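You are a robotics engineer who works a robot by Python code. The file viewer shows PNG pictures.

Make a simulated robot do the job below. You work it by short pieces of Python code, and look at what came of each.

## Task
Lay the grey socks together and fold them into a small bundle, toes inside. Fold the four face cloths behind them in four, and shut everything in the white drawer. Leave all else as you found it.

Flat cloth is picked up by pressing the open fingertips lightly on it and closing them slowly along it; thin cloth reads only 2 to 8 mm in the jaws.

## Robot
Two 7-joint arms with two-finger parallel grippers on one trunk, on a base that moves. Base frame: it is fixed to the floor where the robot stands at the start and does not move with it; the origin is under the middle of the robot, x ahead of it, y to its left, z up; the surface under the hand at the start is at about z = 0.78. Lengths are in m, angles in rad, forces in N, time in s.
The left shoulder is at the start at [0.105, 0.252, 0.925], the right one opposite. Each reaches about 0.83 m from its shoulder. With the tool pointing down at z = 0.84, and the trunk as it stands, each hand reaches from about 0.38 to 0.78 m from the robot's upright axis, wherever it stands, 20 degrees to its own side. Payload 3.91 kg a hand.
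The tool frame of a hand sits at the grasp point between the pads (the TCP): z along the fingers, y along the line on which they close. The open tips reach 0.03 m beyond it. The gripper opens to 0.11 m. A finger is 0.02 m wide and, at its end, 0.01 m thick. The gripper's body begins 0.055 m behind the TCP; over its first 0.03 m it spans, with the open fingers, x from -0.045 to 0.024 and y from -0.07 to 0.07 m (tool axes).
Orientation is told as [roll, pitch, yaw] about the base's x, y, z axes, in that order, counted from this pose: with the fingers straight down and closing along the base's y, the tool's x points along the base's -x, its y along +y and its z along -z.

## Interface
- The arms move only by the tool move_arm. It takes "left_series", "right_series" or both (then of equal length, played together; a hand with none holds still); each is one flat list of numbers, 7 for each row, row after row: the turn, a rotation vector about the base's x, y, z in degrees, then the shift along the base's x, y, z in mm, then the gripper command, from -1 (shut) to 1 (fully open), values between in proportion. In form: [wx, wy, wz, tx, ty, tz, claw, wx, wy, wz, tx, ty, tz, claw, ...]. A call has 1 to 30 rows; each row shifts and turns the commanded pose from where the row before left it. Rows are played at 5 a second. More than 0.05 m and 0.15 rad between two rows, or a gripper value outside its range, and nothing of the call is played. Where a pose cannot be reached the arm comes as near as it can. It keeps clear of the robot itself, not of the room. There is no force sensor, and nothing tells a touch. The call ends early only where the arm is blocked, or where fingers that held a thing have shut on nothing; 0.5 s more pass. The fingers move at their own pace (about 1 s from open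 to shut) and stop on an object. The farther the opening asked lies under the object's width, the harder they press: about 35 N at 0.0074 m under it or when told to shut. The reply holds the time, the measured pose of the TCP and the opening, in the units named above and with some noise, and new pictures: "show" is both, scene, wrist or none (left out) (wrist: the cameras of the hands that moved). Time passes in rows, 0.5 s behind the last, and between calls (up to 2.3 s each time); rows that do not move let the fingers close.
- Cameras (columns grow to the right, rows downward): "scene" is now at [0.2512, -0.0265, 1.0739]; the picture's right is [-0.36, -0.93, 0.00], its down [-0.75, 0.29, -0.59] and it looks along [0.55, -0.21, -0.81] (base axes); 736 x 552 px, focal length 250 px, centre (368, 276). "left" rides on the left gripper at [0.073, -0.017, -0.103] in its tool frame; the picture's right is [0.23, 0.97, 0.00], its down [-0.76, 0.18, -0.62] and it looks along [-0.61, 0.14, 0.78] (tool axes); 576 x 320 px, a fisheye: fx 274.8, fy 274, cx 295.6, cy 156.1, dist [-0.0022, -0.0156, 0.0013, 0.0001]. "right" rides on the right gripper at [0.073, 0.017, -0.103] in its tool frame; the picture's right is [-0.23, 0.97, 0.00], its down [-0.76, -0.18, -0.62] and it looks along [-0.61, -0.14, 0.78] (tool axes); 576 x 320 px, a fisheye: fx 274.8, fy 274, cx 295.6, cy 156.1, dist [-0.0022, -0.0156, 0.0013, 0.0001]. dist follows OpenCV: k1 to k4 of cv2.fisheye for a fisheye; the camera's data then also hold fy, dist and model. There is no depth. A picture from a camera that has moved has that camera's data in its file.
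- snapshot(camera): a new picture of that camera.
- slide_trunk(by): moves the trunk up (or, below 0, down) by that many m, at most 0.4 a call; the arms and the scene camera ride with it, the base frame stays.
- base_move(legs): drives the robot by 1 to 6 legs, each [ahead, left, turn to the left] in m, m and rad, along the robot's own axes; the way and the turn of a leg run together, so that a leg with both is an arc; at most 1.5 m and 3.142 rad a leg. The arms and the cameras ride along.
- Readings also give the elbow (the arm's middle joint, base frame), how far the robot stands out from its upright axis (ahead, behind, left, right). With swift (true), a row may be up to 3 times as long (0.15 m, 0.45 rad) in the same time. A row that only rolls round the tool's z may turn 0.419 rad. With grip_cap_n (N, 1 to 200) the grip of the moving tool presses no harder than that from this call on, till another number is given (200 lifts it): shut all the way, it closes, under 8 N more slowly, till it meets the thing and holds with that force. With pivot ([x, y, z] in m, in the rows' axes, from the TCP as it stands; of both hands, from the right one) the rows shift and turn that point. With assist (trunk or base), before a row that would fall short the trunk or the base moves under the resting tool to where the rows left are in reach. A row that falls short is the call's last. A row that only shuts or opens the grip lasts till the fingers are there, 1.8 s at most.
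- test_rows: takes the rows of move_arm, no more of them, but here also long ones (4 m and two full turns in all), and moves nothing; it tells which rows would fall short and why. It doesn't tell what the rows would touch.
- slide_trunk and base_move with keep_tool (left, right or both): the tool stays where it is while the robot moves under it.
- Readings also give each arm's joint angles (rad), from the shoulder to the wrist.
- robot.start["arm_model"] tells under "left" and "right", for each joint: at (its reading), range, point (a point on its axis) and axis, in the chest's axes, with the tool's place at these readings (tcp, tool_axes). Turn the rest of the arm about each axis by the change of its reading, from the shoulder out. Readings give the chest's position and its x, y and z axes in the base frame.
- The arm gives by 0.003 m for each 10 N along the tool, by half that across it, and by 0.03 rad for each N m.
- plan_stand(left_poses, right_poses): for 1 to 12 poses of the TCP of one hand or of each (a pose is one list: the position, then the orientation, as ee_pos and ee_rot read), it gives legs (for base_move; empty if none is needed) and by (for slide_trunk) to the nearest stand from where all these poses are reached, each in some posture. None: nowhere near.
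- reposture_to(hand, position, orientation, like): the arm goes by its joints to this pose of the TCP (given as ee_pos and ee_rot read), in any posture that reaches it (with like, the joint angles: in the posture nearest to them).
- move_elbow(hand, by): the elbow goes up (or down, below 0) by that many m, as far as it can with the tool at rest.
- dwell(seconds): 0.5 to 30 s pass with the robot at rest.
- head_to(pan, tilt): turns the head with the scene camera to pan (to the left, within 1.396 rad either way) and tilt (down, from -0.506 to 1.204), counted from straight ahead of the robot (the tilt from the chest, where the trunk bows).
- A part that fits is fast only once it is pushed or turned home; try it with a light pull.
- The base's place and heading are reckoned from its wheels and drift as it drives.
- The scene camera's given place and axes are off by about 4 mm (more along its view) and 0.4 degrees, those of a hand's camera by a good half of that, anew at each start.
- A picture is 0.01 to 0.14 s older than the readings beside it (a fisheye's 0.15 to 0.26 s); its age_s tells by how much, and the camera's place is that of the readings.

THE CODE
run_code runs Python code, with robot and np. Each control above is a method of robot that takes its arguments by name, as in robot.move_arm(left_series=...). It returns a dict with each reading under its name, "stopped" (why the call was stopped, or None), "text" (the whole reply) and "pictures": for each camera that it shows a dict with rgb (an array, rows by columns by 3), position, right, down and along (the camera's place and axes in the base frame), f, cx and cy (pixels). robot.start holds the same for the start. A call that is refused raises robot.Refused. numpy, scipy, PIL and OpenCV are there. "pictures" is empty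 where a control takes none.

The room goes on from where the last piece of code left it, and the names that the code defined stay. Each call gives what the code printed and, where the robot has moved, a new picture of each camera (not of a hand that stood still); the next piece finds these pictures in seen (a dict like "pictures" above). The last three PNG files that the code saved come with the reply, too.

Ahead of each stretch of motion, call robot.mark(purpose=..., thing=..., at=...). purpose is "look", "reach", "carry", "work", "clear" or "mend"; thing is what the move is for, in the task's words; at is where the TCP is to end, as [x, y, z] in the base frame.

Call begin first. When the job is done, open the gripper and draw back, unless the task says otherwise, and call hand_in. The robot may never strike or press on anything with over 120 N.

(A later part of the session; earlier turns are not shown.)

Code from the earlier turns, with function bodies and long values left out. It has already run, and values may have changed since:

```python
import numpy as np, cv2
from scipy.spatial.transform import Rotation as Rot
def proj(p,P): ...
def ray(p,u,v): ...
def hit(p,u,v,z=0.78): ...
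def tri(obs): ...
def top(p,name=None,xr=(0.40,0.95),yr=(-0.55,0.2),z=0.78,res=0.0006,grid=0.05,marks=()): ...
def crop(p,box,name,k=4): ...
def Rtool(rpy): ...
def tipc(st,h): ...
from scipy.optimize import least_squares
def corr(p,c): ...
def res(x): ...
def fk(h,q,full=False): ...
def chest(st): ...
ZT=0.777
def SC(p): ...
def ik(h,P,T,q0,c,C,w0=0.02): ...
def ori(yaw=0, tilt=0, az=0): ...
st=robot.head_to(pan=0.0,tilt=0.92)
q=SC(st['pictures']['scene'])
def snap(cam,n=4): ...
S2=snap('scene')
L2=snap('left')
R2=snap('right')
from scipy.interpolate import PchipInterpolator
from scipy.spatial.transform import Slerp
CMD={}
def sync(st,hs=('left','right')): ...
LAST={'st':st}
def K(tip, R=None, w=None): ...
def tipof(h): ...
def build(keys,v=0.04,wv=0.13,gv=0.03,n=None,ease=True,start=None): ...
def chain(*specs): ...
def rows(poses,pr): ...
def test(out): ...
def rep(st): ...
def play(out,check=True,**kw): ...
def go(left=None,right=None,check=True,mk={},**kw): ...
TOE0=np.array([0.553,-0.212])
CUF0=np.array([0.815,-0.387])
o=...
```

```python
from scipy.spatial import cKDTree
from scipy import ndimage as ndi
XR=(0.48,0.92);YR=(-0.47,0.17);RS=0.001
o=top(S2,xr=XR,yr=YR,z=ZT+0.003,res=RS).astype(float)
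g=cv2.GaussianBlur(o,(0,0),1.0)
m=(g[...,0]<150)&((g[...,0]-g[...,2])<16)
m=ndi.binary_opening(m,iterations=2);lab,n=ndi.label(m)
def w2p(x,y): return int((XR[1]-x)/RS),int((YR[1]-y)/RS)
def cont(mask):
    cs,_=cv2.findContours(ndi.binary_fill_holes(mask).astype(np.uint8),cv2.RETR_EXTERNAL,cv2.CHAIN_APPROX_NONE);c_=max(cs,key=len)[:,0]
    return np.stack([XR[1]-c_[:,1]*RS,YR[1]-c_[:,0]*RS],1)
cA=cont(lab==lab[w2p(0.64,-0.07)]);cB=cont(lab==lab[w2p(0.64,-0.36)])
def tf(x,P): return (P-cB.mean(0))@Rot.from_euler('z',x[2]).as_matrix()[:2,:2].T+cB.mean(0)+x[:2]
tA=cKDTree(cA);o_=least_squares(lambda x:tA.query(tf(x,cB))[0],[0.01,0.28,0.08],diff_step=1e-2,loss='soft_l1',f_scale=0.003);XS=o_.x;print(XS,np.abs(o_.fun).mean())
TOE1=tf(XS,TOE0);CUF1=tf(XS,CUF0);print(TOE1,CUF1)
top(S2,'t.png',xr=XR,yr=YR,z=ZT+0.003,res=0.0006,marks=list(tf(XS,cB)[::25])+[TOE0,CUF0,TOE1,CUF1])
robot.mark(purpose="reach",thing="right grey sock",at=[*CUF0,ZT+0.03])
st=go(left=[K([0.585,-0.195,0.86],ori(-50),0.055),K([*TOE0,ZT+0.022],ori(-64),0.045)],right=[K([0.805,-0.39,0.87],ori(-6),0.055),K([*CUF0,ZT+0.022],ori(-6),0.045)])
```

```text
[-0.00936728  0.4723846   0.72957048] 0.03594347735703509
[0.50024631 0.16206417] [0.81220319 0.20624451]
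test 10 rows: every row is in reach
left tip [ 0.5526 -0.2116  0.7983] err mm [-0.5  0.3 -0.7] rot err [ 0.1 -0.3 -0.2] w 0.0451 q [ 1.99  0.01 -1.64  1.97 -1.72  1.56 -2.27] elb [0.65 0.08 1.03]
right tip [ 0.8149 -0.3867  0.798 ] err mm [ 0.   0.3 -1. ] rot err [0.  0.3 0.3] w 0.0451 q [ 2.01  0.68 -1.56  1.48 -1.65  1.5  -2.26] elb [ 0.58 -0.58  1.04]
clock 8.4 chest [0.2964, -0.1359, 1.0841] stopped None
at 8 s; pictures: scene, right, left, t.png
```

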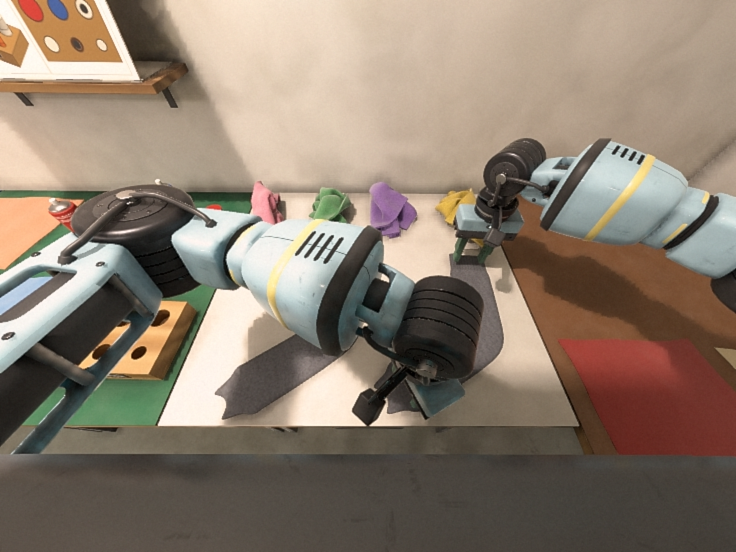

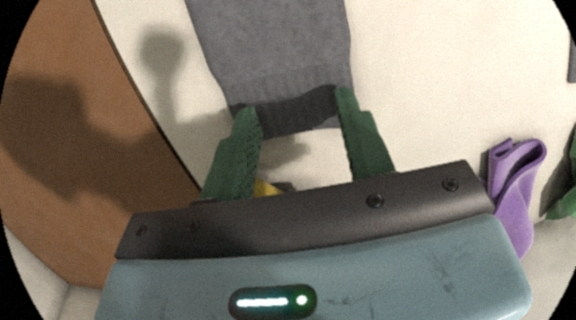

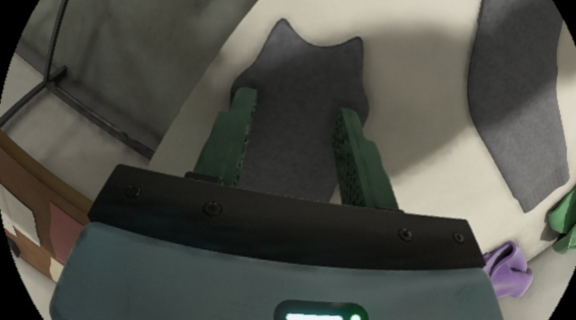

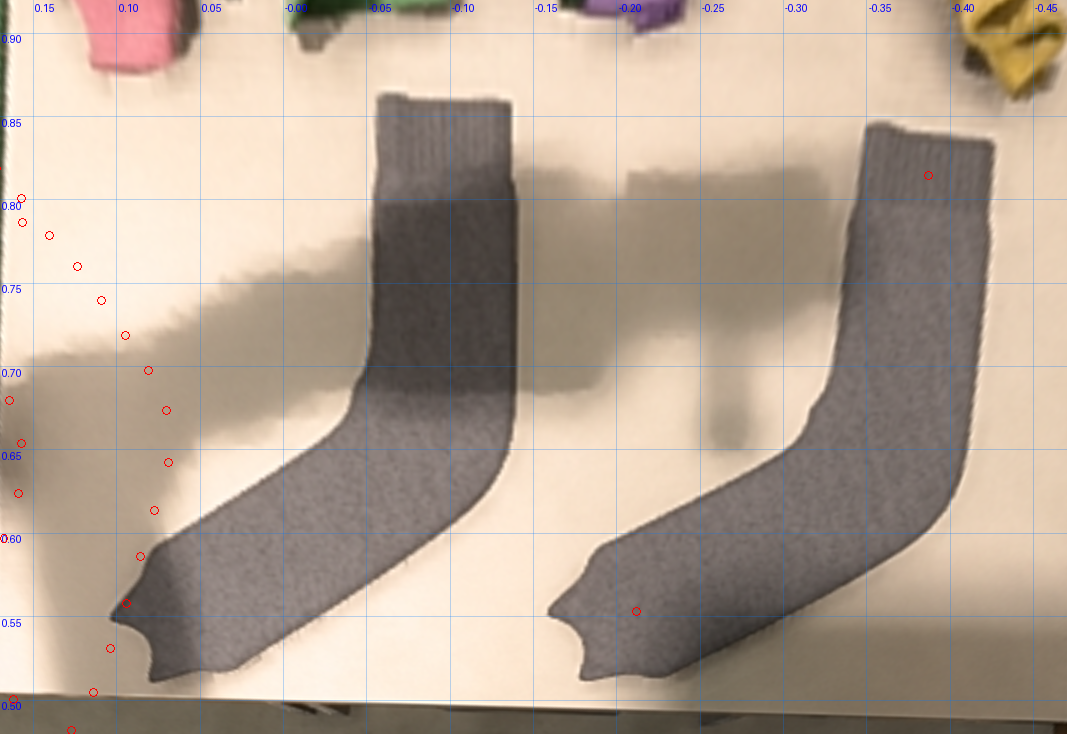

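```python
A=np.array([[0.553,-0.159],[0.512,-0.180],[0.845,-0.350],[0.835,-0.426]]);B=np.array([[0.549,0.104],[0.511,0.078],[0.863,-0.056],[0.858,-0.137]])
def rigid(A,B):
    a=A-A.mean(0);b=B-B.mean(0);th=np.arctan2((a[:,0]*b[:,1]-a[:,1]*b[:,0]).sum(),(a*b).sum());M=np.array([[np.cos(th),-np.sin(th)],[np.sin(th),np.cos(th)]])
    return th,(lambda P:(np.array(P)-A.mean(0))@M.T+B.mean(0))
TH,TF=rigid(A,B);print(np.degrees(TH),(TF(A)-B).round(4),TF(TOE0),TF(CUF0))
L3=snap('left');R3=snap('right')
def fingers(h,w=None):
    P,R,w0=CMD[h];w=w0 if w is None else w
    return [P+R@np.array([0.01*sx,sy*(w/2+t),0.03]) for sx in(-1,1) for sy in(-1,1) for t in(0,0.01)]
top(L3,'a.png',xr=(0.48,0.68),yr=(-0.34,-0.05),z=ZT+0.003,res=0.0003,grid=0.02,marks=fingers('left'))
top(R3,'b.png',xr=(0.76,0.92),yr=(-0.5,-0.28),z=ZT+0.003,res=0.0003,grid=0.02,marks=fingers('right'))
crop(R3,(180,40,400,200),'c.png',5)
```

```text
5.8001640998444115 [[ 0.0016 -0.0011]
 [ 0.0009 -0.0001]
 [-0.0026 -0.0016]
 [ 0.0001  0.0028]] [0.55593649 0.05019214] [ 0.83428051 -0.09743444]
at 8 s; pictures: a.png, b.png, c.png
```

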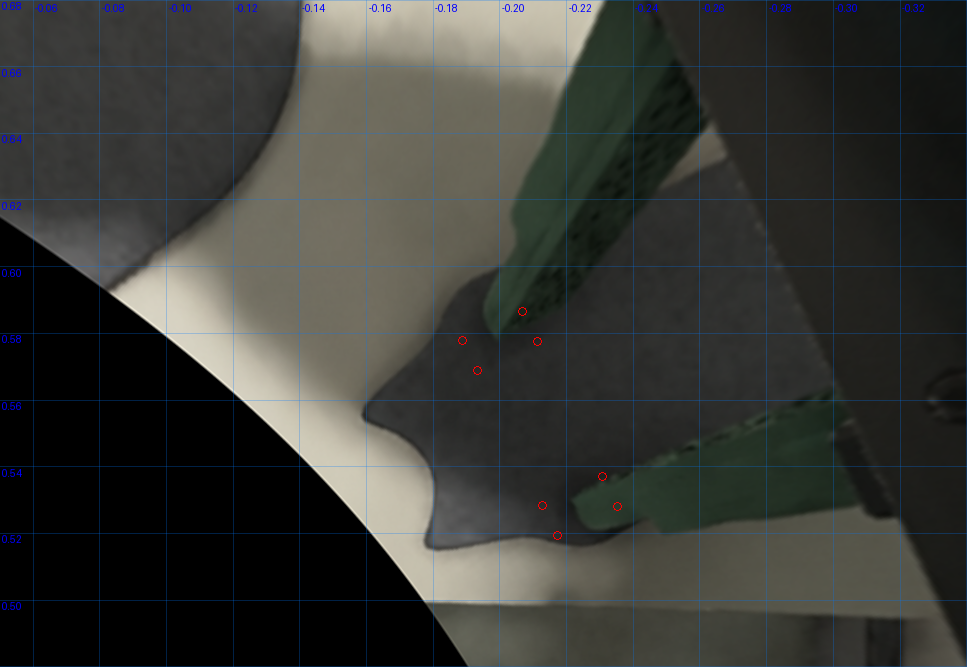

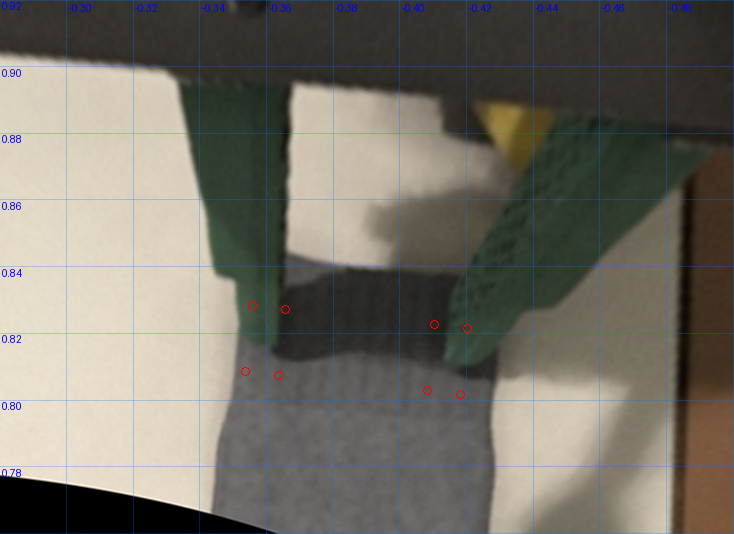

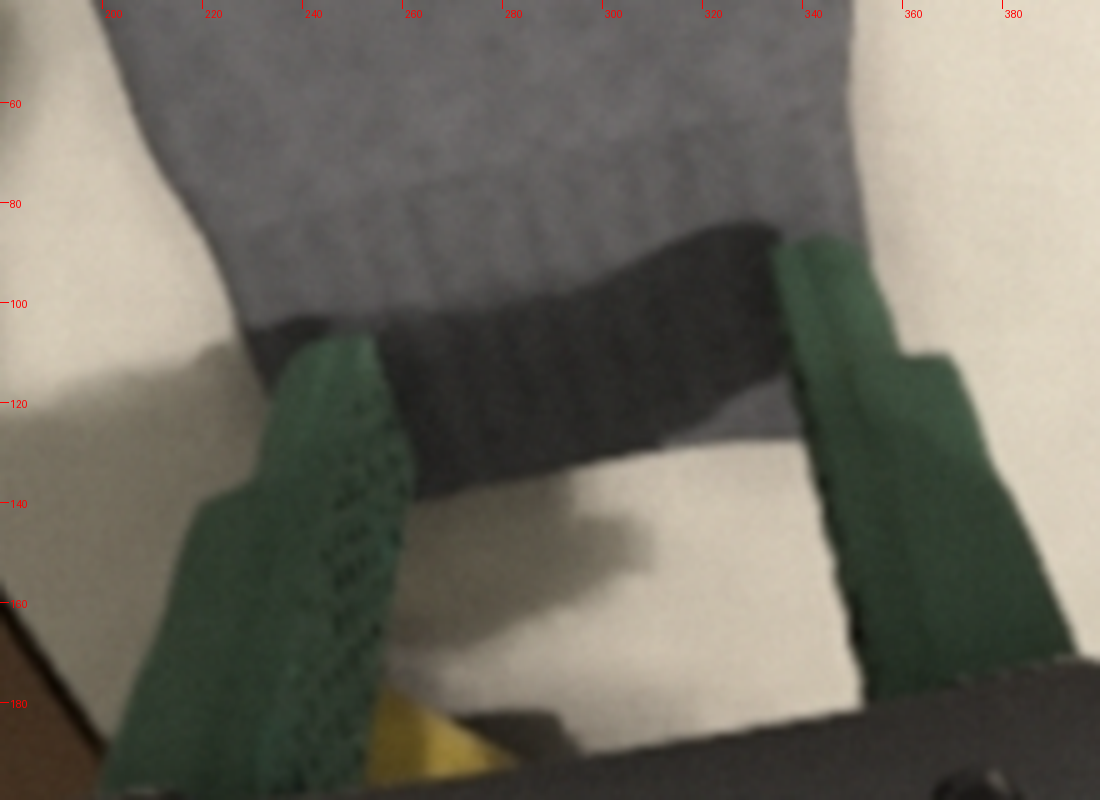

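```python
TOE0=np.array([0.556,-0.212]);CUF0=np.array([0.815,-0.388])
st=go(left=[K([*TOE0,ZT+0.001])],right=[K([*CUF0,ZT+0.001])],v=0.008,check=False)
```

```text
left tip [ 0.5549 -0.2117  0.7809] err mm [-1.2  0.3  2.9] rot err [-0.  -0.2 -0.1] w 0.0451 q [ 1.96  0.02 -1.68  1.95 -1.76  1.53 -2.29] elb [0.65 0.08 1.02]
right tip [ 0.8148 -0.3872  0.7822] err mm [-0.1  0.8  4.2] rot err [0.  0.1 0.3] w 0.0448 q [ 1.98  0.67 -1.57  1.47 -1.67  1.48 -2.27] elb [ 0.58 -0.58  1.03]
clock 9.4 chest [0.2952, -0.1354, 1.0842] stopped None
at 10 s; pictures: scene, right, left
```

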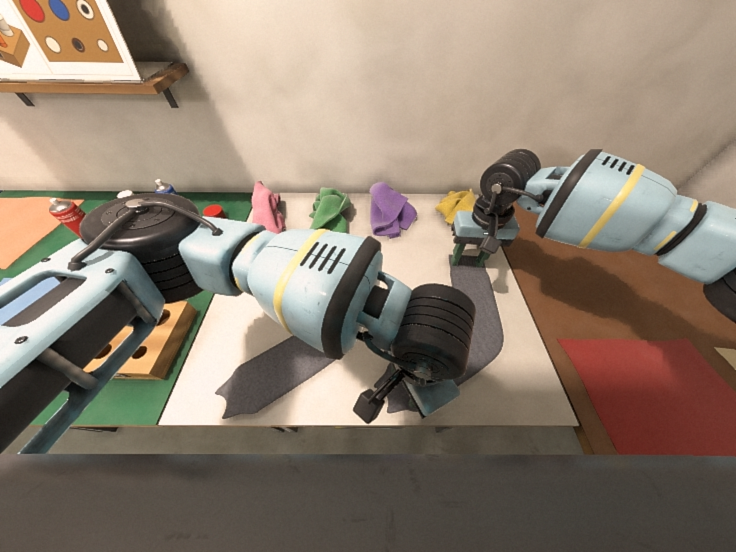

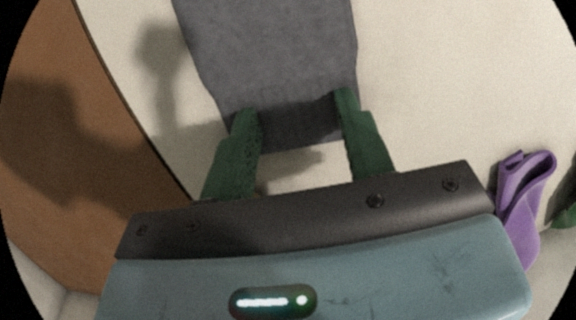

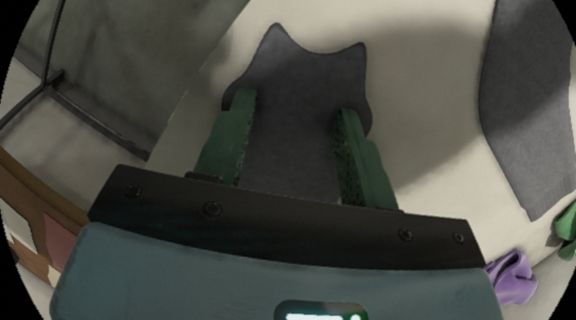

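```python
robot.mark(purpose="work",thing="right grey sock",at=[*CUF0,0.811])
o=chain((dict(left=[K([*TOE0,0.780],None,0.038)],right=[K([*CUF0,0.781],None,0.038)]),dict(n=1)),
        (dict(left=[K(None,None,0.0)],right=[K(None,None,0.0)]),dict(n=6,ease=False)))
st=play(o,check=False)
```

```text
left tip [ 0.5557 -0.212   0.7816] err mm [-0.3  0.1  1.6] rot err [-0.2 -0.1  0.1] w 0.0032 q [ 1.96  0.02 -1.67  1.95 -1.76  1.53 -2.28] elb [0.65 0.08 1.02]
right tip [ 0.8149 -0.3874  0.7824] err mm [0.  0.6 1.4] rot err [0.  0.1 0.3] w 0.0032 q [ 1.98  0.67 -1.57  1.48 -1.67  1.48 -2.27] elb [ 0.58 -0.58  1.03]
clock 12.5 chest [0.2958, -0.1357, 1.0839] stopped None
at 13 s; pictures: scene, right, left
```

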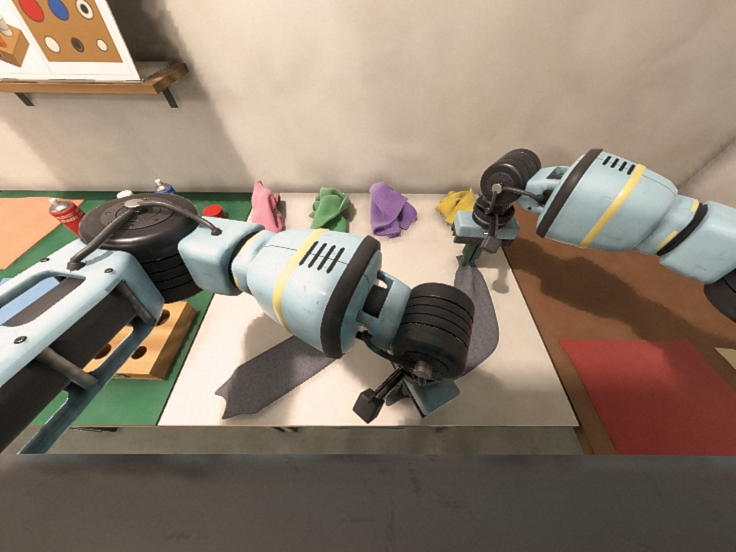

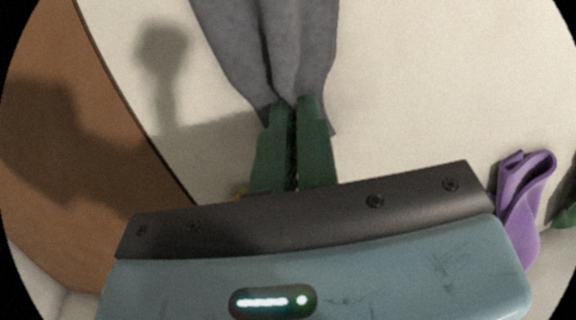

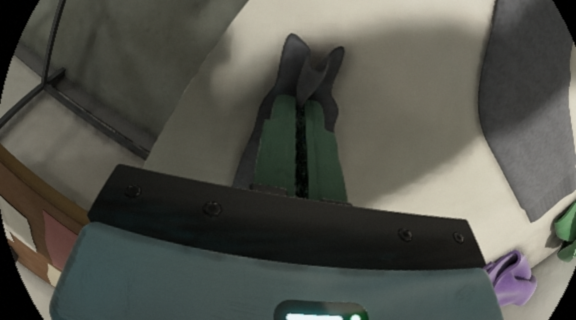

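```python
TOE1=TF(TOE0);CUF1=TF(CUF0);dth=np.degrees(TH)
robot.mark(purpose="carry",thing="right grey sock onto left grey sock",at=[*CUF1,0.815])
kl=[];kr=[]
for th in np.radians([20,45,70,90,110,135,155,168]):
    u=(1-np.cos(th))/2;hz=0.783+0.115*np.sin(th)
    kl.append(K([*(TOE0+(TOE1-TOE0)*u),hz],ori(-64+dth*u)));kr.append(K([*(CUF0+(CUF1-CUF0)*u),hz],ori(-6+dth*u)))
st=go(left=kl,right=kr,v=0.028)
top(SC(robot.snapshot(camera='scene')['pictures']['scene']),'t.png',xr=XR,yr=(-0.3,0.17),z=ZT+0.003,res=0.0006)
```

```text
test 15 rows: left hand would fall short: row 13 (row 13: joint 4 at its end (1 is at the shoulder); short by 0.009 m and 0.0 rad; the last pose is in reach with the trunk moved by 0.05 m; with assist the robot looks for a place from which the rows are in reach)
Traceback (most recent call last):
  File "code17", line 8, in <module>
    st=go(left=kl,right=kr,v=0.028)
  File "code12", line 74, in go
    return play(build(keys,**kw),check,**mk)
  File "code12", line 63, in play
    if check and not test(out): raise RuntimeError('not in reach')
                                ^^^^^^^^^^^^^^^^^^^^^^^^^^^^^^^^^^
RuntimeError: not in reach
at 13 s; pictures: scene
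```

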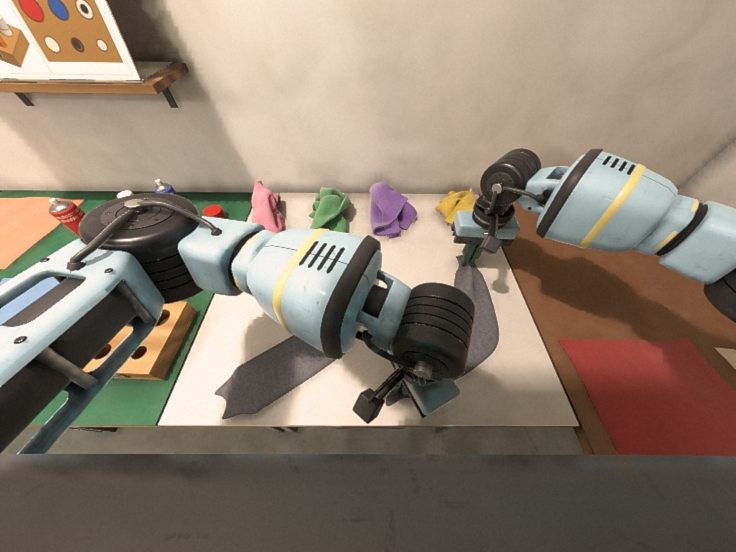

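```python
kl=[];kr=[]
for th in np.radians([20,45,70,90,110,135,155,168]):
    u=(1-np.cos(th))/2;hz=0.783+0.115*np.sin(th)
    kl.append(K([*(TOE0+(TOE1-TOE0)*u),hz],ori(-64+dth*u,9*u,122)));kr.append(K([*(CUF0+(CUF1-CUF0)*u),hz],ori(-6+dth*u)))
st=go(left=kl,right=kr,v=0.028)
top(SC(robot.snapshot(camera='scene')['pictures']['scene']),'t.png',xr=XR,yr=(-0.3,0.17),z=ZT+0.003,res=0.0006)
```

```text
test 15 rows: every row is in reach
left tip [0.5587 0.048  0.8071] err mm [-0.2  0.4  0.2] rot err [ 0.  -0.2  0. ] w 0.0032 q [ 1.96  0.81 -1.59  2.44 -1.66  1.69 -2.49] elb [0.57 0.33 1.03]
right tip [ 0.8342 -0.1013  0.8062] err mm [-0.1  0.3 -0.7] rot err [-0.  -0.1 -0.1] w 0.0032 q [ 2.04 -0.09 -1.57  0.9  -1.64  1.52 -2.17] elb [ 0.64 -0.34  1.04]
clock 16.3 chest [0.2966, -0.1359, 1.0832] stopped None
at 16 s; pictures: scene, right, left, t.png
```

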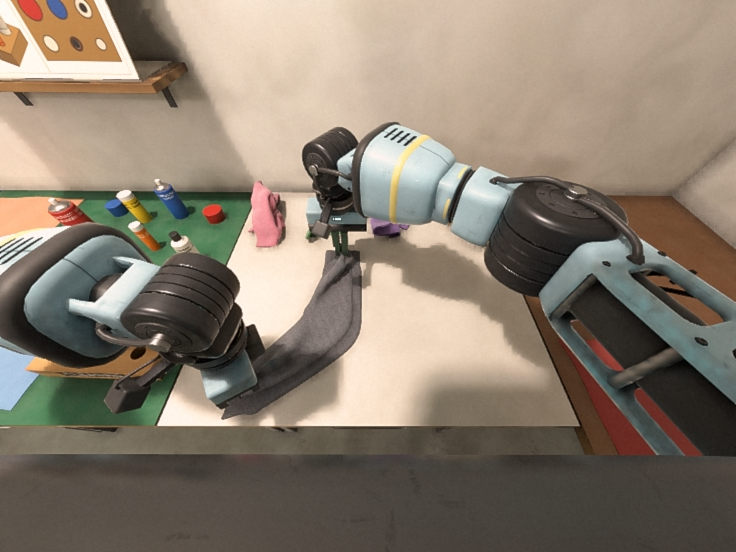

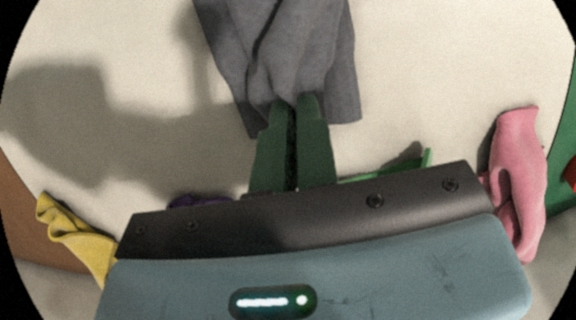

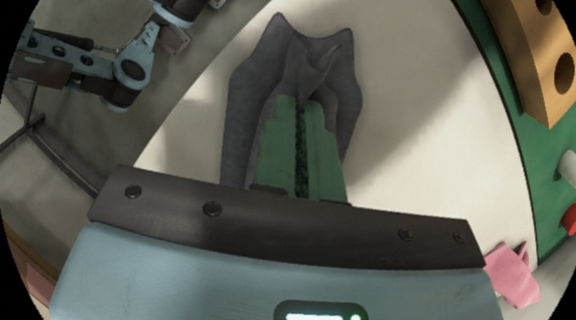

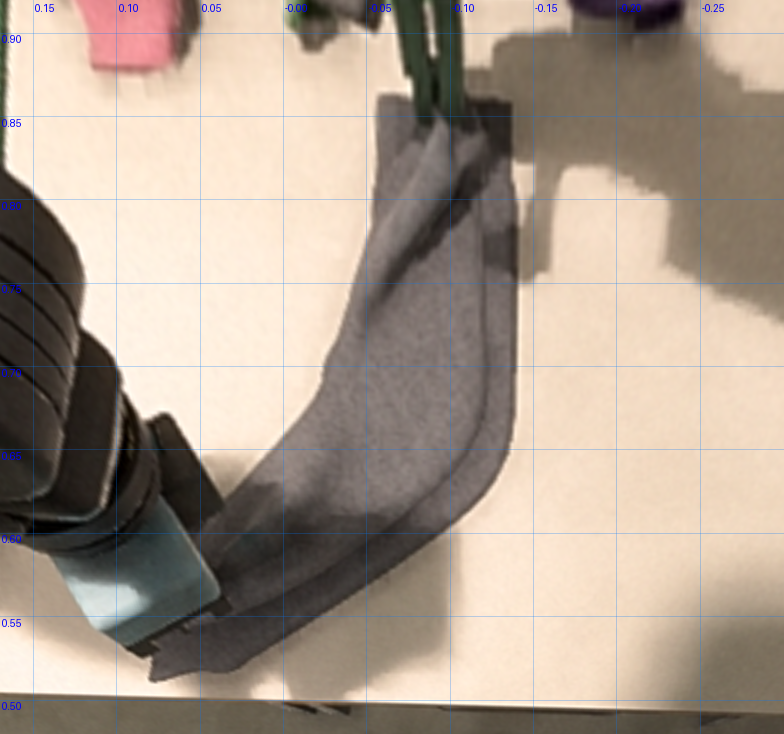

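```python
TOE1=TOE1+[-0.002,-0.002];CUF1=CUF1+[-0.002,-0.002]
robot.mark(purpose="carry",thing="right grey sock onto left grey sock",at=[*CUF1,0.814])
st=go(left=[K([*TOE1,0.7845])],right=[K([*CUF1,0.784])],v=0.01,check=False)
robot.mark(purpose="clear",thing="grey socks",at=[*CUF1,0.874])
st=play(build(dict(left=[K(None,None,0.047)],right=[K(None,None,0.047)]),n=5,ease=False),check=False)
st=robot.slide_trunk(by=0.06);sync(st);rep(st)
top(snap('scene',2),'t.png',xr=XR,yr=(-0.3,0.17),z=ZT+0.003,res=0.0006)
```

```text
left tip [0.557  0.0486 0.7855] err mm [-0.1  0.1  1.1] rot err [-0.1 -0.3  0.1] w 0.0032 q [ 1.91  0.81 -1.62  2.43 -1.74  1.67 -2.49] elb [0.57 0.33 1.02]
right tip [ 0.8324 -0.1004  0.7853] err mm [-0.1  0.   1.3] rot err [-0.  -0.2 -0.1] w 0.0032 q [ 2.   -0.1  -1.59  0.89 -1.66  1.49 -2.17] elb [ 0.63 -0.34  1.03]
clock 17.7 chest [0.2962, -0.1361, 1.0833] stopped None
left tip [0.5567 0.0482 0.7851] err mm [-0.2 -0.3  0.6] rot err [-0.2 -0.   0.1] w 0.0474 q [ 1.91  0.81 -1.62  2.43 -1.73  1.67 -2.5 ] elb [0.57 0.33 1.02]
right tip [ 0.8314 -0.1006  0.7854] err mm [-0.9 -0.2  1.4] rot err [0.  0.1 0. ] w 0.0467 q [ 2.   -0.1  -1.59  0.89 -1.66  1.49 -2.17] elb [ 0.63 -0.34  1.03]
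clock 19.5 chest [0.2964, -0.1359, 1.0832] stopped None
left tip [0.557  0.049  0.8436] err mm [0. 0. 0.] rot err [0. 0. 0.] w 0.0474 q [ 1.59  0.79 -1.36  2.39 -1.79  1.85 -2.56] elb [0.55 0.32 1.03]
right tip [ 0.8322 -0.1     0.8432] err mm [0. 0. 0.] rot err [0. 0. 0.] w 0.047 q [ 1.93 -0.13 -1.62  0.8  -1.62  1.47 -2.23] elb [ 0.62 -0.32  1.1 ]
clock 20.8 chest [0.2851, -0.1354, 1.142] stopped None
at 21 s; pictures: scene, right, left, t.png
```

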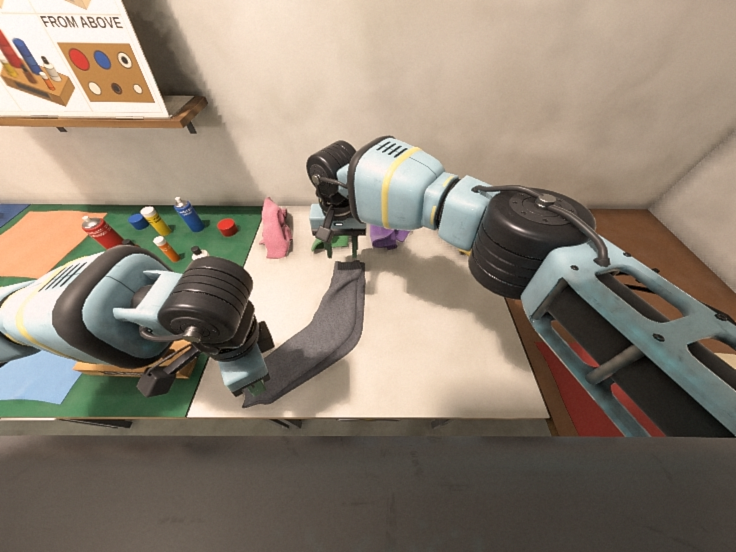

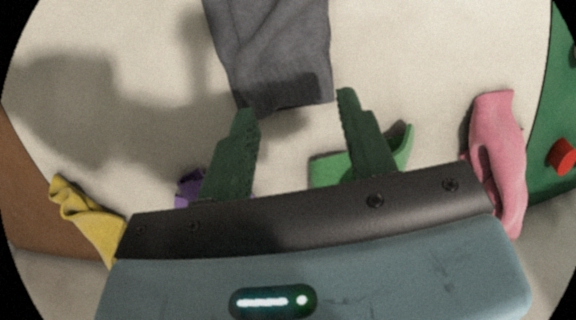

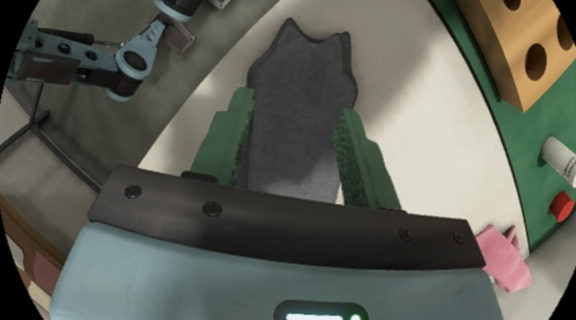

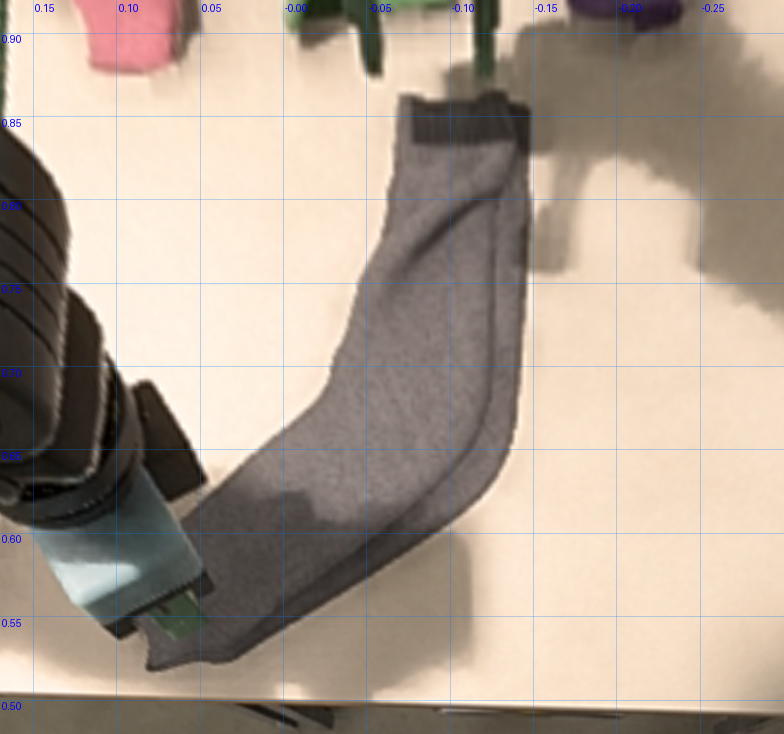

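```python
for h in CMD: CMD[h][2]=0.047
L4=snap('left');R4=snap('right')
top(L4,'a.png',xr=(0.48,0.68),yr=(-0.08,0.18),z=ZT+0.005,res=0.0003,grid=0.02,marks=fingers('left'))
top(R4,'b.png',xr=(0.74,1.0),yr=(-0.22,0.16),z=ZT+0.005,res=0.0004,grid=0.02,marks=fingers('right'))
```

```text
at 21 s; pictures: a.png, b.png
```

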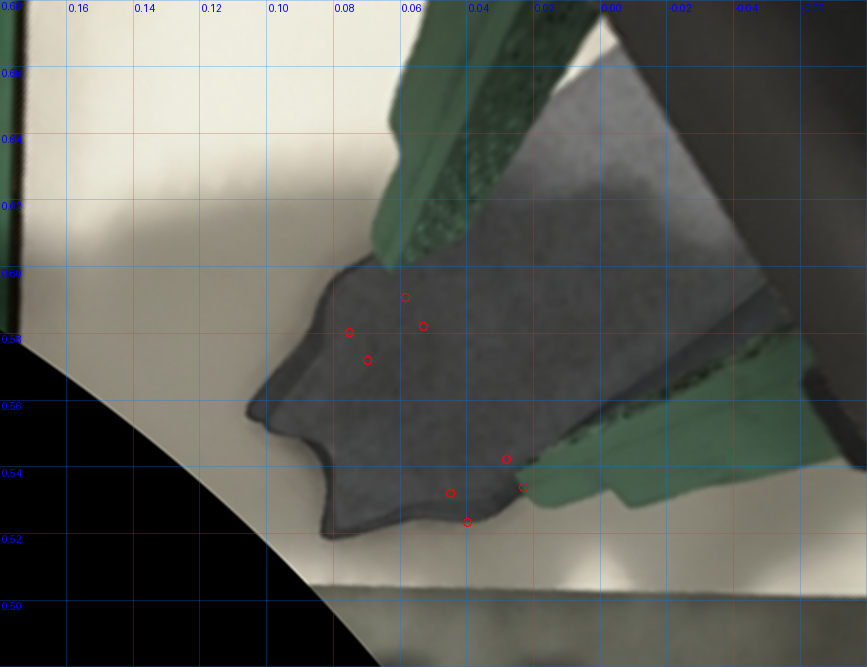

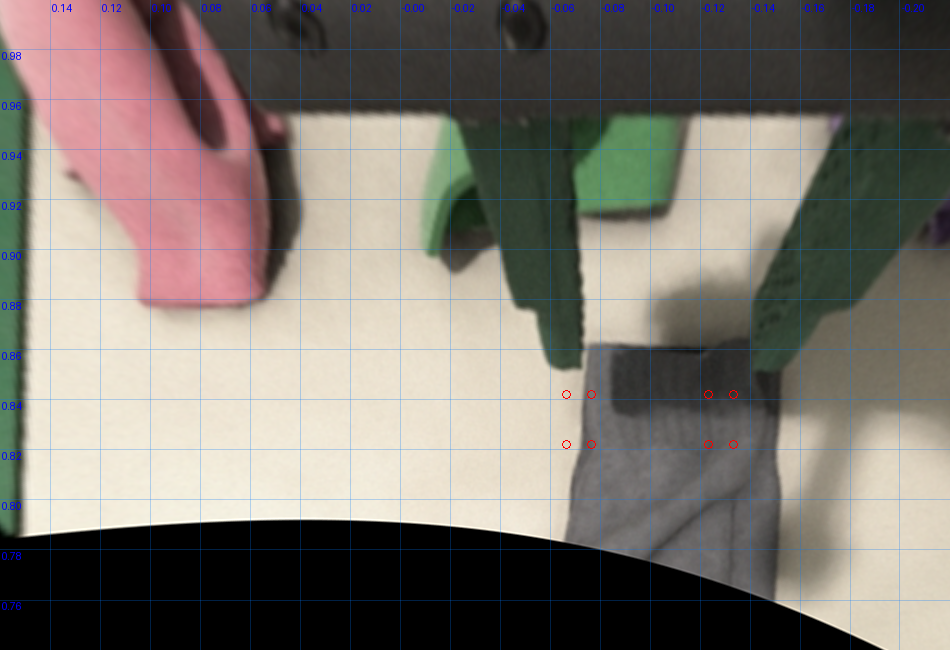

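```python
d=np.array([0.52,-0.855]);notch=np.array([0.544,0.083]);G=notch+d*(0.026-0.007)
azf=np.degrees(np.arctan2(d[1],d[0]))
Rg=ori(31,5,azf)
print(Rg[:,1])
robot.mark(purpose="reach",thing="toes of the grey socks",at=[*G,0.81])
st=go(left=[K([*G,0.825],ori(5,2,azf),0.052),K([*G,0.80],Rg,0.052)],right=[K([0.82,-0.23,0.865],ori(50),0.05),K([0.83,-0.28,0.87],ori(75),0.05)])
st=go(left=[K([*G,0.780])],v=0.008,check=False)
```

```text
[-0.51306075  0.85391613 -0.08715449]
test 14 rows: right hand would fall short: row 10, 11, 12, 13, 14 (row 10: joint 7 at its end (1 is at the shoulder); short by 0.009 m and 0.07 rad; another posture of the arm reaches the last pose; with assist the robot looks for a place from which the rows are in reach)
Traceback (most recent call last):
  File "code21", line 7, in <module>
    st=go(left=[K([*G,0.825],ori(5,2,azf),0.052),K([*G,0.80],Rg,0.052)],right=[K([0.82,-0.23,0.865],ori(50),0.05),K([0.83,-0.28,0.87],ori(75),0.05)])
  File "code12", line 74, in go
    return play(build(keys,**kw),check,**mk)
  File "code12", line 63, in play
    if check and not test(out): raise RuntimeError('not in reach')
                                ^^^^^^^^^^^^^^^^^^^^^^^^^^^^^^^^^^
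RuntimeError: not in reach
at 21 s; pictures: scene
```

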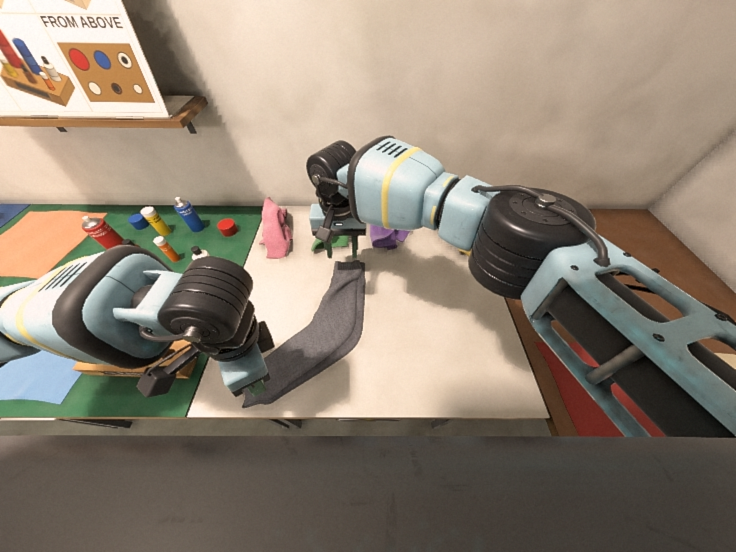

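```python
st=go(left=[K([*G,0.825],ori(5,2,azf),0.052),K([*G,0.80],Rg,0.052)],right=[K([0.82,-0.25,0.865],ori(-62),0.05),K([0.83,-0.32,0.87],ori(-90),0.05)])
st=go(left=[K([*G,0.780])],v=0.008,check=False)
```

```text
test 14 rows: every row is in reach
left tip [0.5537 0.0664 0.8004] err mm [-0.2 -0.6  0.4] rot err [ 0.5 -0.   0.2] w 0.0506 q [ 1.39  1.03 -1.35  2.49 -2.08  1.54 -1.16] elb [0.48 0.38 1.02]
right tip [ 0.8301 -0.3205  0.8703] err mm [ 0.  -0.5  0.3] rot err [-0.  -0.1 -0.1] w 0.0499 q [ 1.96  0.48 -1.57  1.34 -1.63  1.52 -0.75] elb [ 0.6  -0.52  1.11]
clock 24.0 chest [0.2849, -0.1356, 1.1423] stopped None
left tip [0.5542 0.0665 0.7824] err mm [ 0.3 -0.6  2.4] rot err [ 0.5 -0.1 -0. ] w 0.0506 q [ 1.35  1.03 -1.38  2.46 -2.14  1.51 -1.18] elb [0.47 0.38 1.01]
right tip [ 0.8298 -0.32    0.8705] err mm [-0.3 -0.   0.5] rot err [ 0.  -0.1  0.1] w 0.0499 q [ 1.96  0.48 -1.57  1.34 -1.63  1.52 -0.75] elb [ 0.6  -0.53  1.11]
clock 25.1 chest [0.2846, -0.1356, 1.1423] stopped None
at 25 s; pictures: scene, right, left
```

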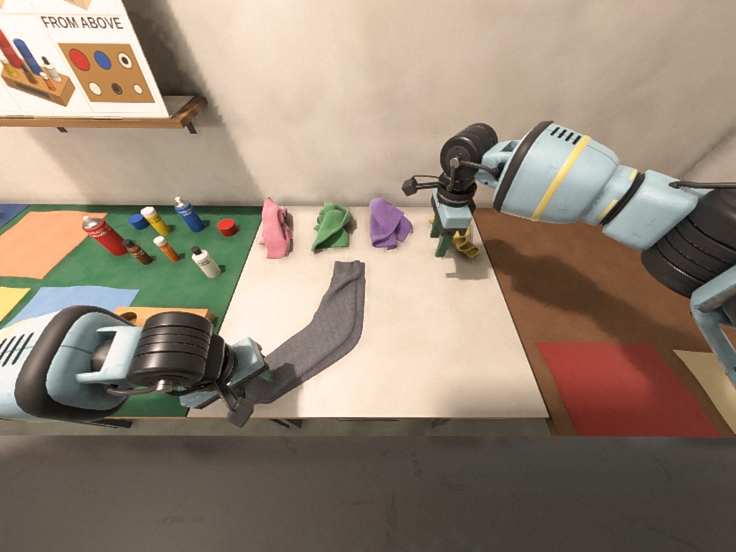

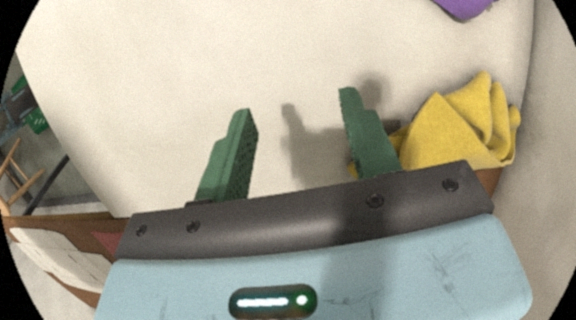

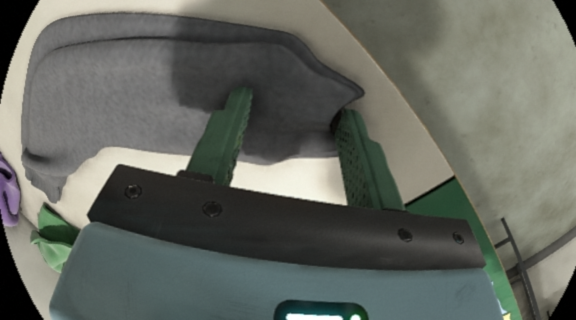

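```python
robot.mark(purpose="work",thing="toes of the grey socks",at=[*G,0.81])
st=play(build(dict(left=[K([*G,0.779],None,0.0)]),n=7,ease=False),check=False)
p=snap('left');crop(p,(150,0,450,200),'a.png',4)
crop(snap('scene'),(180,320,340,430),'b.png',7)
```

```text
left tip [0.5538 0.0663 0.7816] err mm [-0.  -0.5  2.6] rot err [ 0.1  0.1 -0. ] w 0.0074 q [ 1.35  1.03 -1.38  2.46 -2.13  1.5  -1.18] elb [0.47 0.38 1.01]
right tip [ 0.8298 -0.32    0.8704] err mm [-0.3 -0.   0.4] rot err [ 0.  -0.1  0.1] w 0.0499 q [ 1.96  0.48 -1.57  1.34 -1.63  1.52 -0.75] elb [ 0.6  -0.53  1.11]
clock 32.7 chest [0.2847, -0.1356, 1.1423] stopped None
at 33 s; pictures: scene, left, a.png, b.png
```

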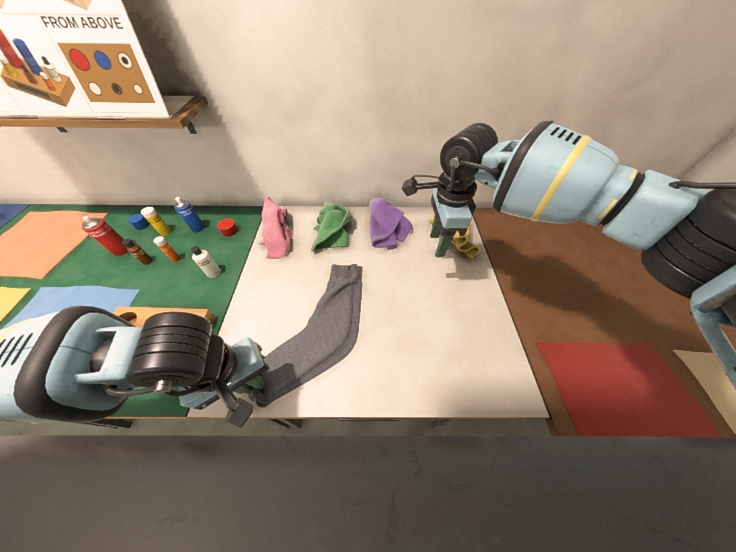

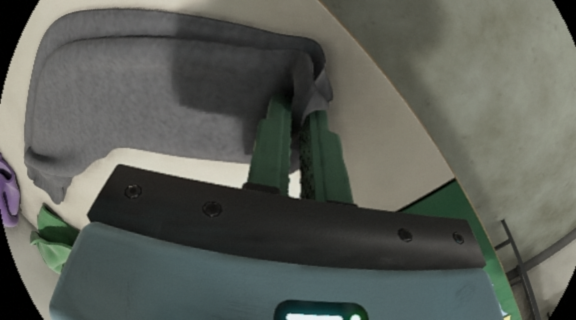

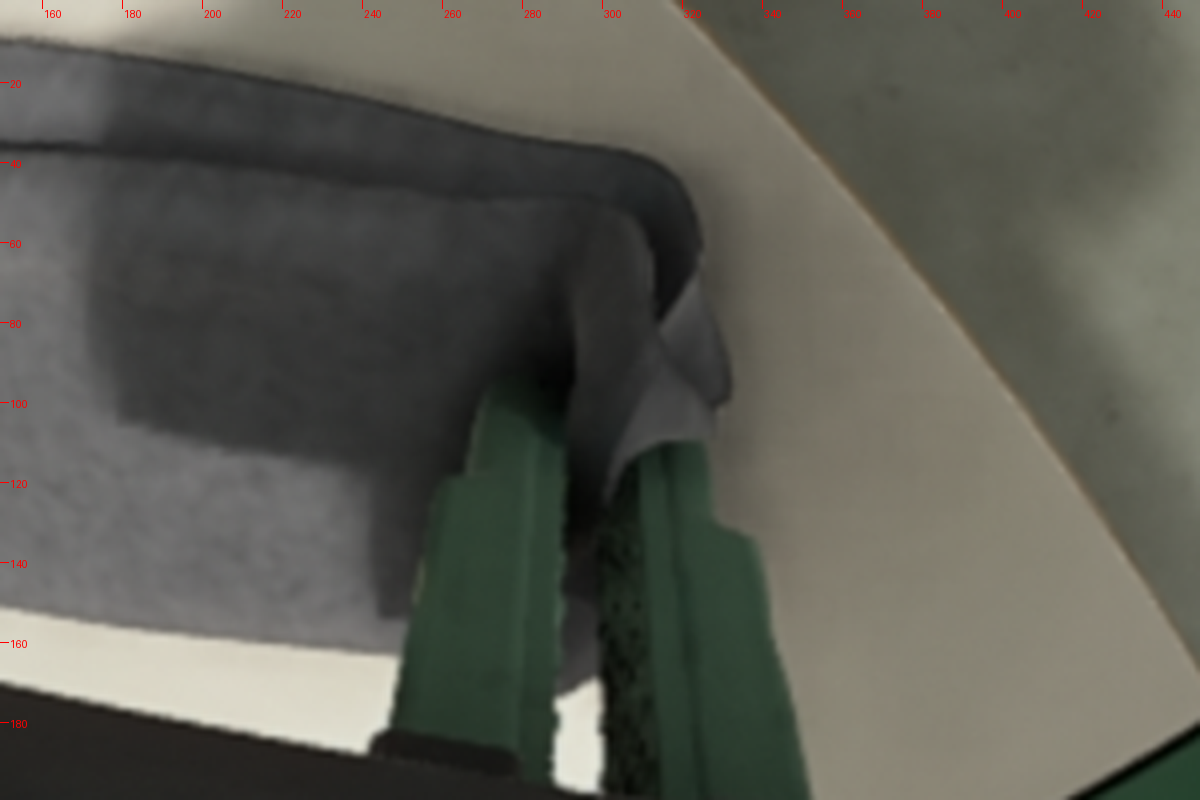

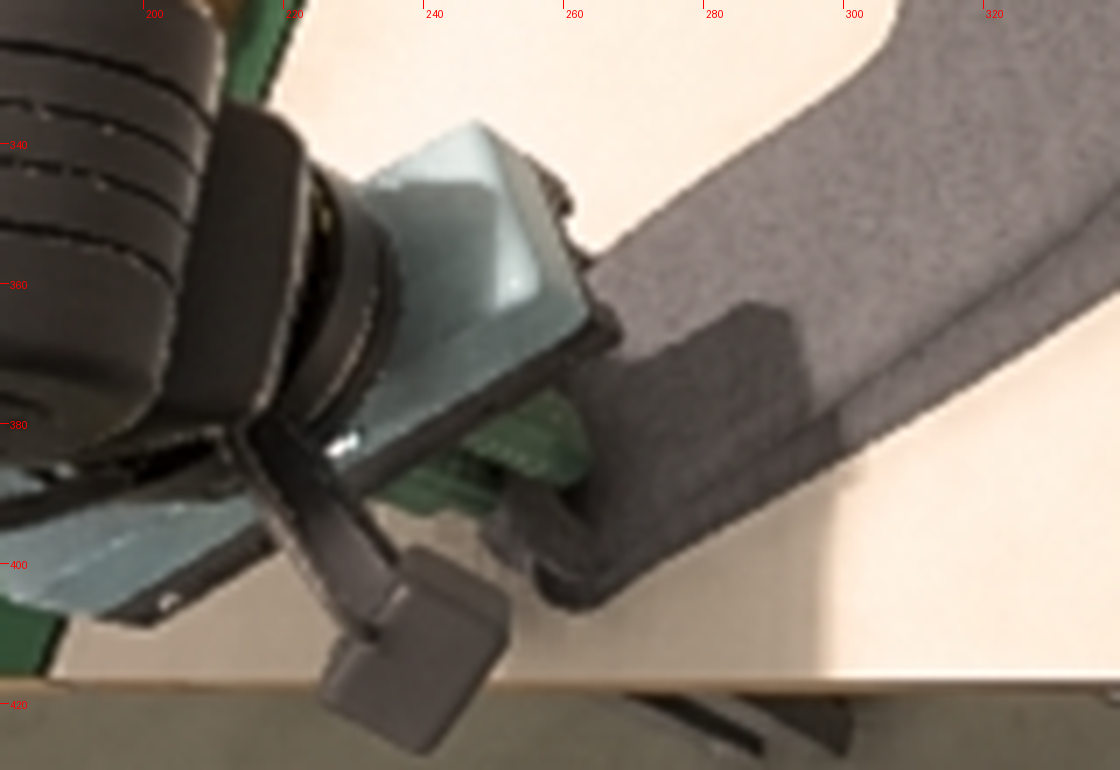

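```python
top(snap('scene',2),'t.png',xr=XR,yr=(-0.3,0.17),z=ZT+0.005,res=0.0006)
```

```text
at 33 s; pictures: t.png
```

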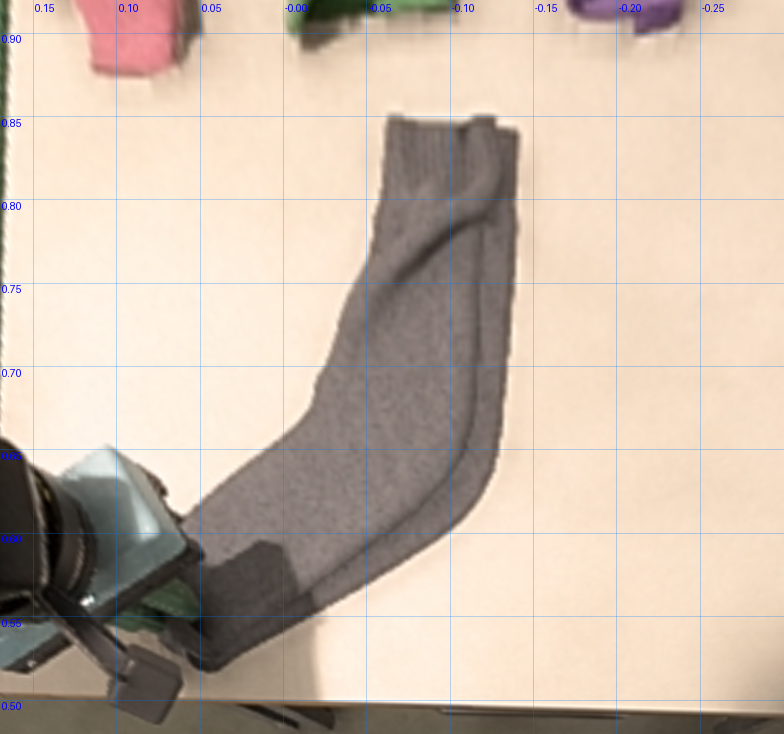

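```python
Pd=np.array([0.745,-0.082])
robot.mark(purpose="work",thing="grey socks: fold the toes onto the legs",at=[*Pd,0.832])
ks=[]
for th in np.radians([25,55,90,125,155,178]):
    u=(1-np.cos(th))/2;hz=0.782+0.022*u+0.085*np.sin(th)
    yaw=31+(78-31)*u;tl=5+(-20-5)*u
    ks.append(K([*(G+(Pd-G)*u+0.008*np.sin(th)*np.array([-0.6,-0.8])),hz],ori(yaw,tl,yaw-90)))
st=go(left=ks,v=0.025)
top(snap('scene',2),'t.png',xr=XR,yr=(-0.3,0.17),z=ZT+0.01,res=0.0006)
```

```text
test 14 rows: every row is in reach
left tip [ 0.7447 -0.0824  0.8081] err mm [-0.1 -0.4  1.1] rot err [ 0.2  0.  -0.3] w 0.0048 q [ 1.8   0.2  -1.54  1.18 -1.53  1.71 -0.76] elb [0.63 0.14 1.05]
right tip [ 0.8298 -0.32    0.8706] err mm [-0.3 -0.   0.6] rot err [ 0.  -0.1  0.1] w 0.0499 q [ 1.96  0.48 -1.57  1.34 -1.63  1.52 -0.75] elb [ 0.6  -0.52  1.11]
clock 36.0 chest [0.2849, -0.1355, 1.1417] stopped None
at 36 s; pictures: scene, left, t.png
```

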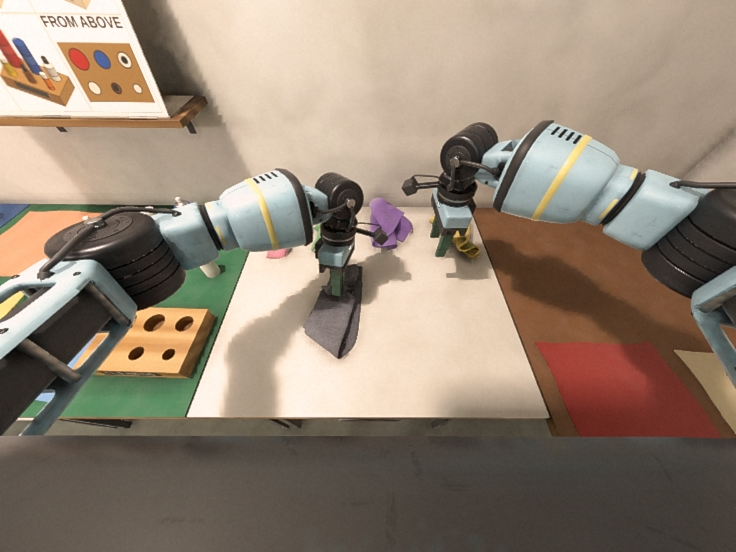

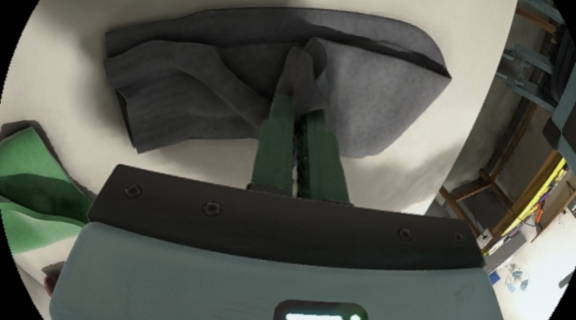

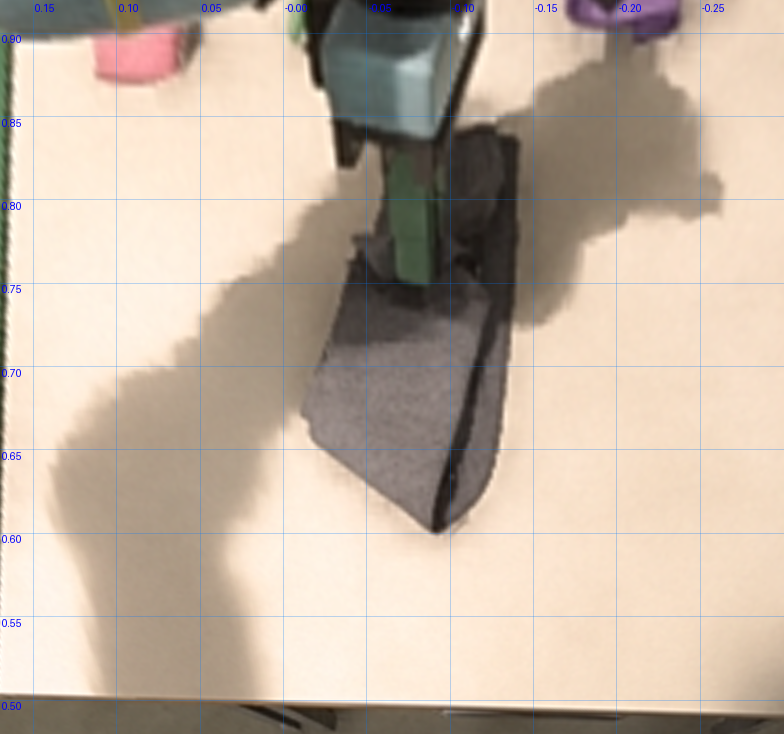

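```python
robot.mark(purpose="clear",thing="grey socks",at=[0.78,0.07,0.93])
o=chain((dict(left=[K([0.752,-0.083,0.808],None,0.034)]),dict(n=3,ease=False)),
        (dict(left=[K([0.775,-0.083,0.85],ori(72,-15,-12),0.04),K([0.78,0.08,0.90],ori(20),0.045)]),dict()))
st=play(o)
S=snap('scene',2);top(S,'t.png',xr=XR,yr=(-0.3,0.17),z=ZT+0.008,res=0.0006)
```

```text
test 13 rows: every row is in reach
left tip [0.7798 0.0797 0.901 ] err mm [-0.2 -0.4  1. ] rot err [ 0.1  0.  -0. ] w 0.0432 q [ 1.93  0.75 -1.45  1.68 -1.65  1.62 -1.84] elb [0.58 0.31 1.11]
right tip [ 0.8298 -0.3202  0.8704] err mm [-0.3 -0.2  0.4] rot err [ 0.  -0.1  0.1] w 0.0499 q [ 1.96  0.48 -1.57  1.34 -1.63  1.52 -0.75] elb [ 0.6  -0.52  1.11]
clock 39.0 chest [0.285, -0.1355, 1.1416] stopped None
at 39 s; pictures: scene, left, t.png
```

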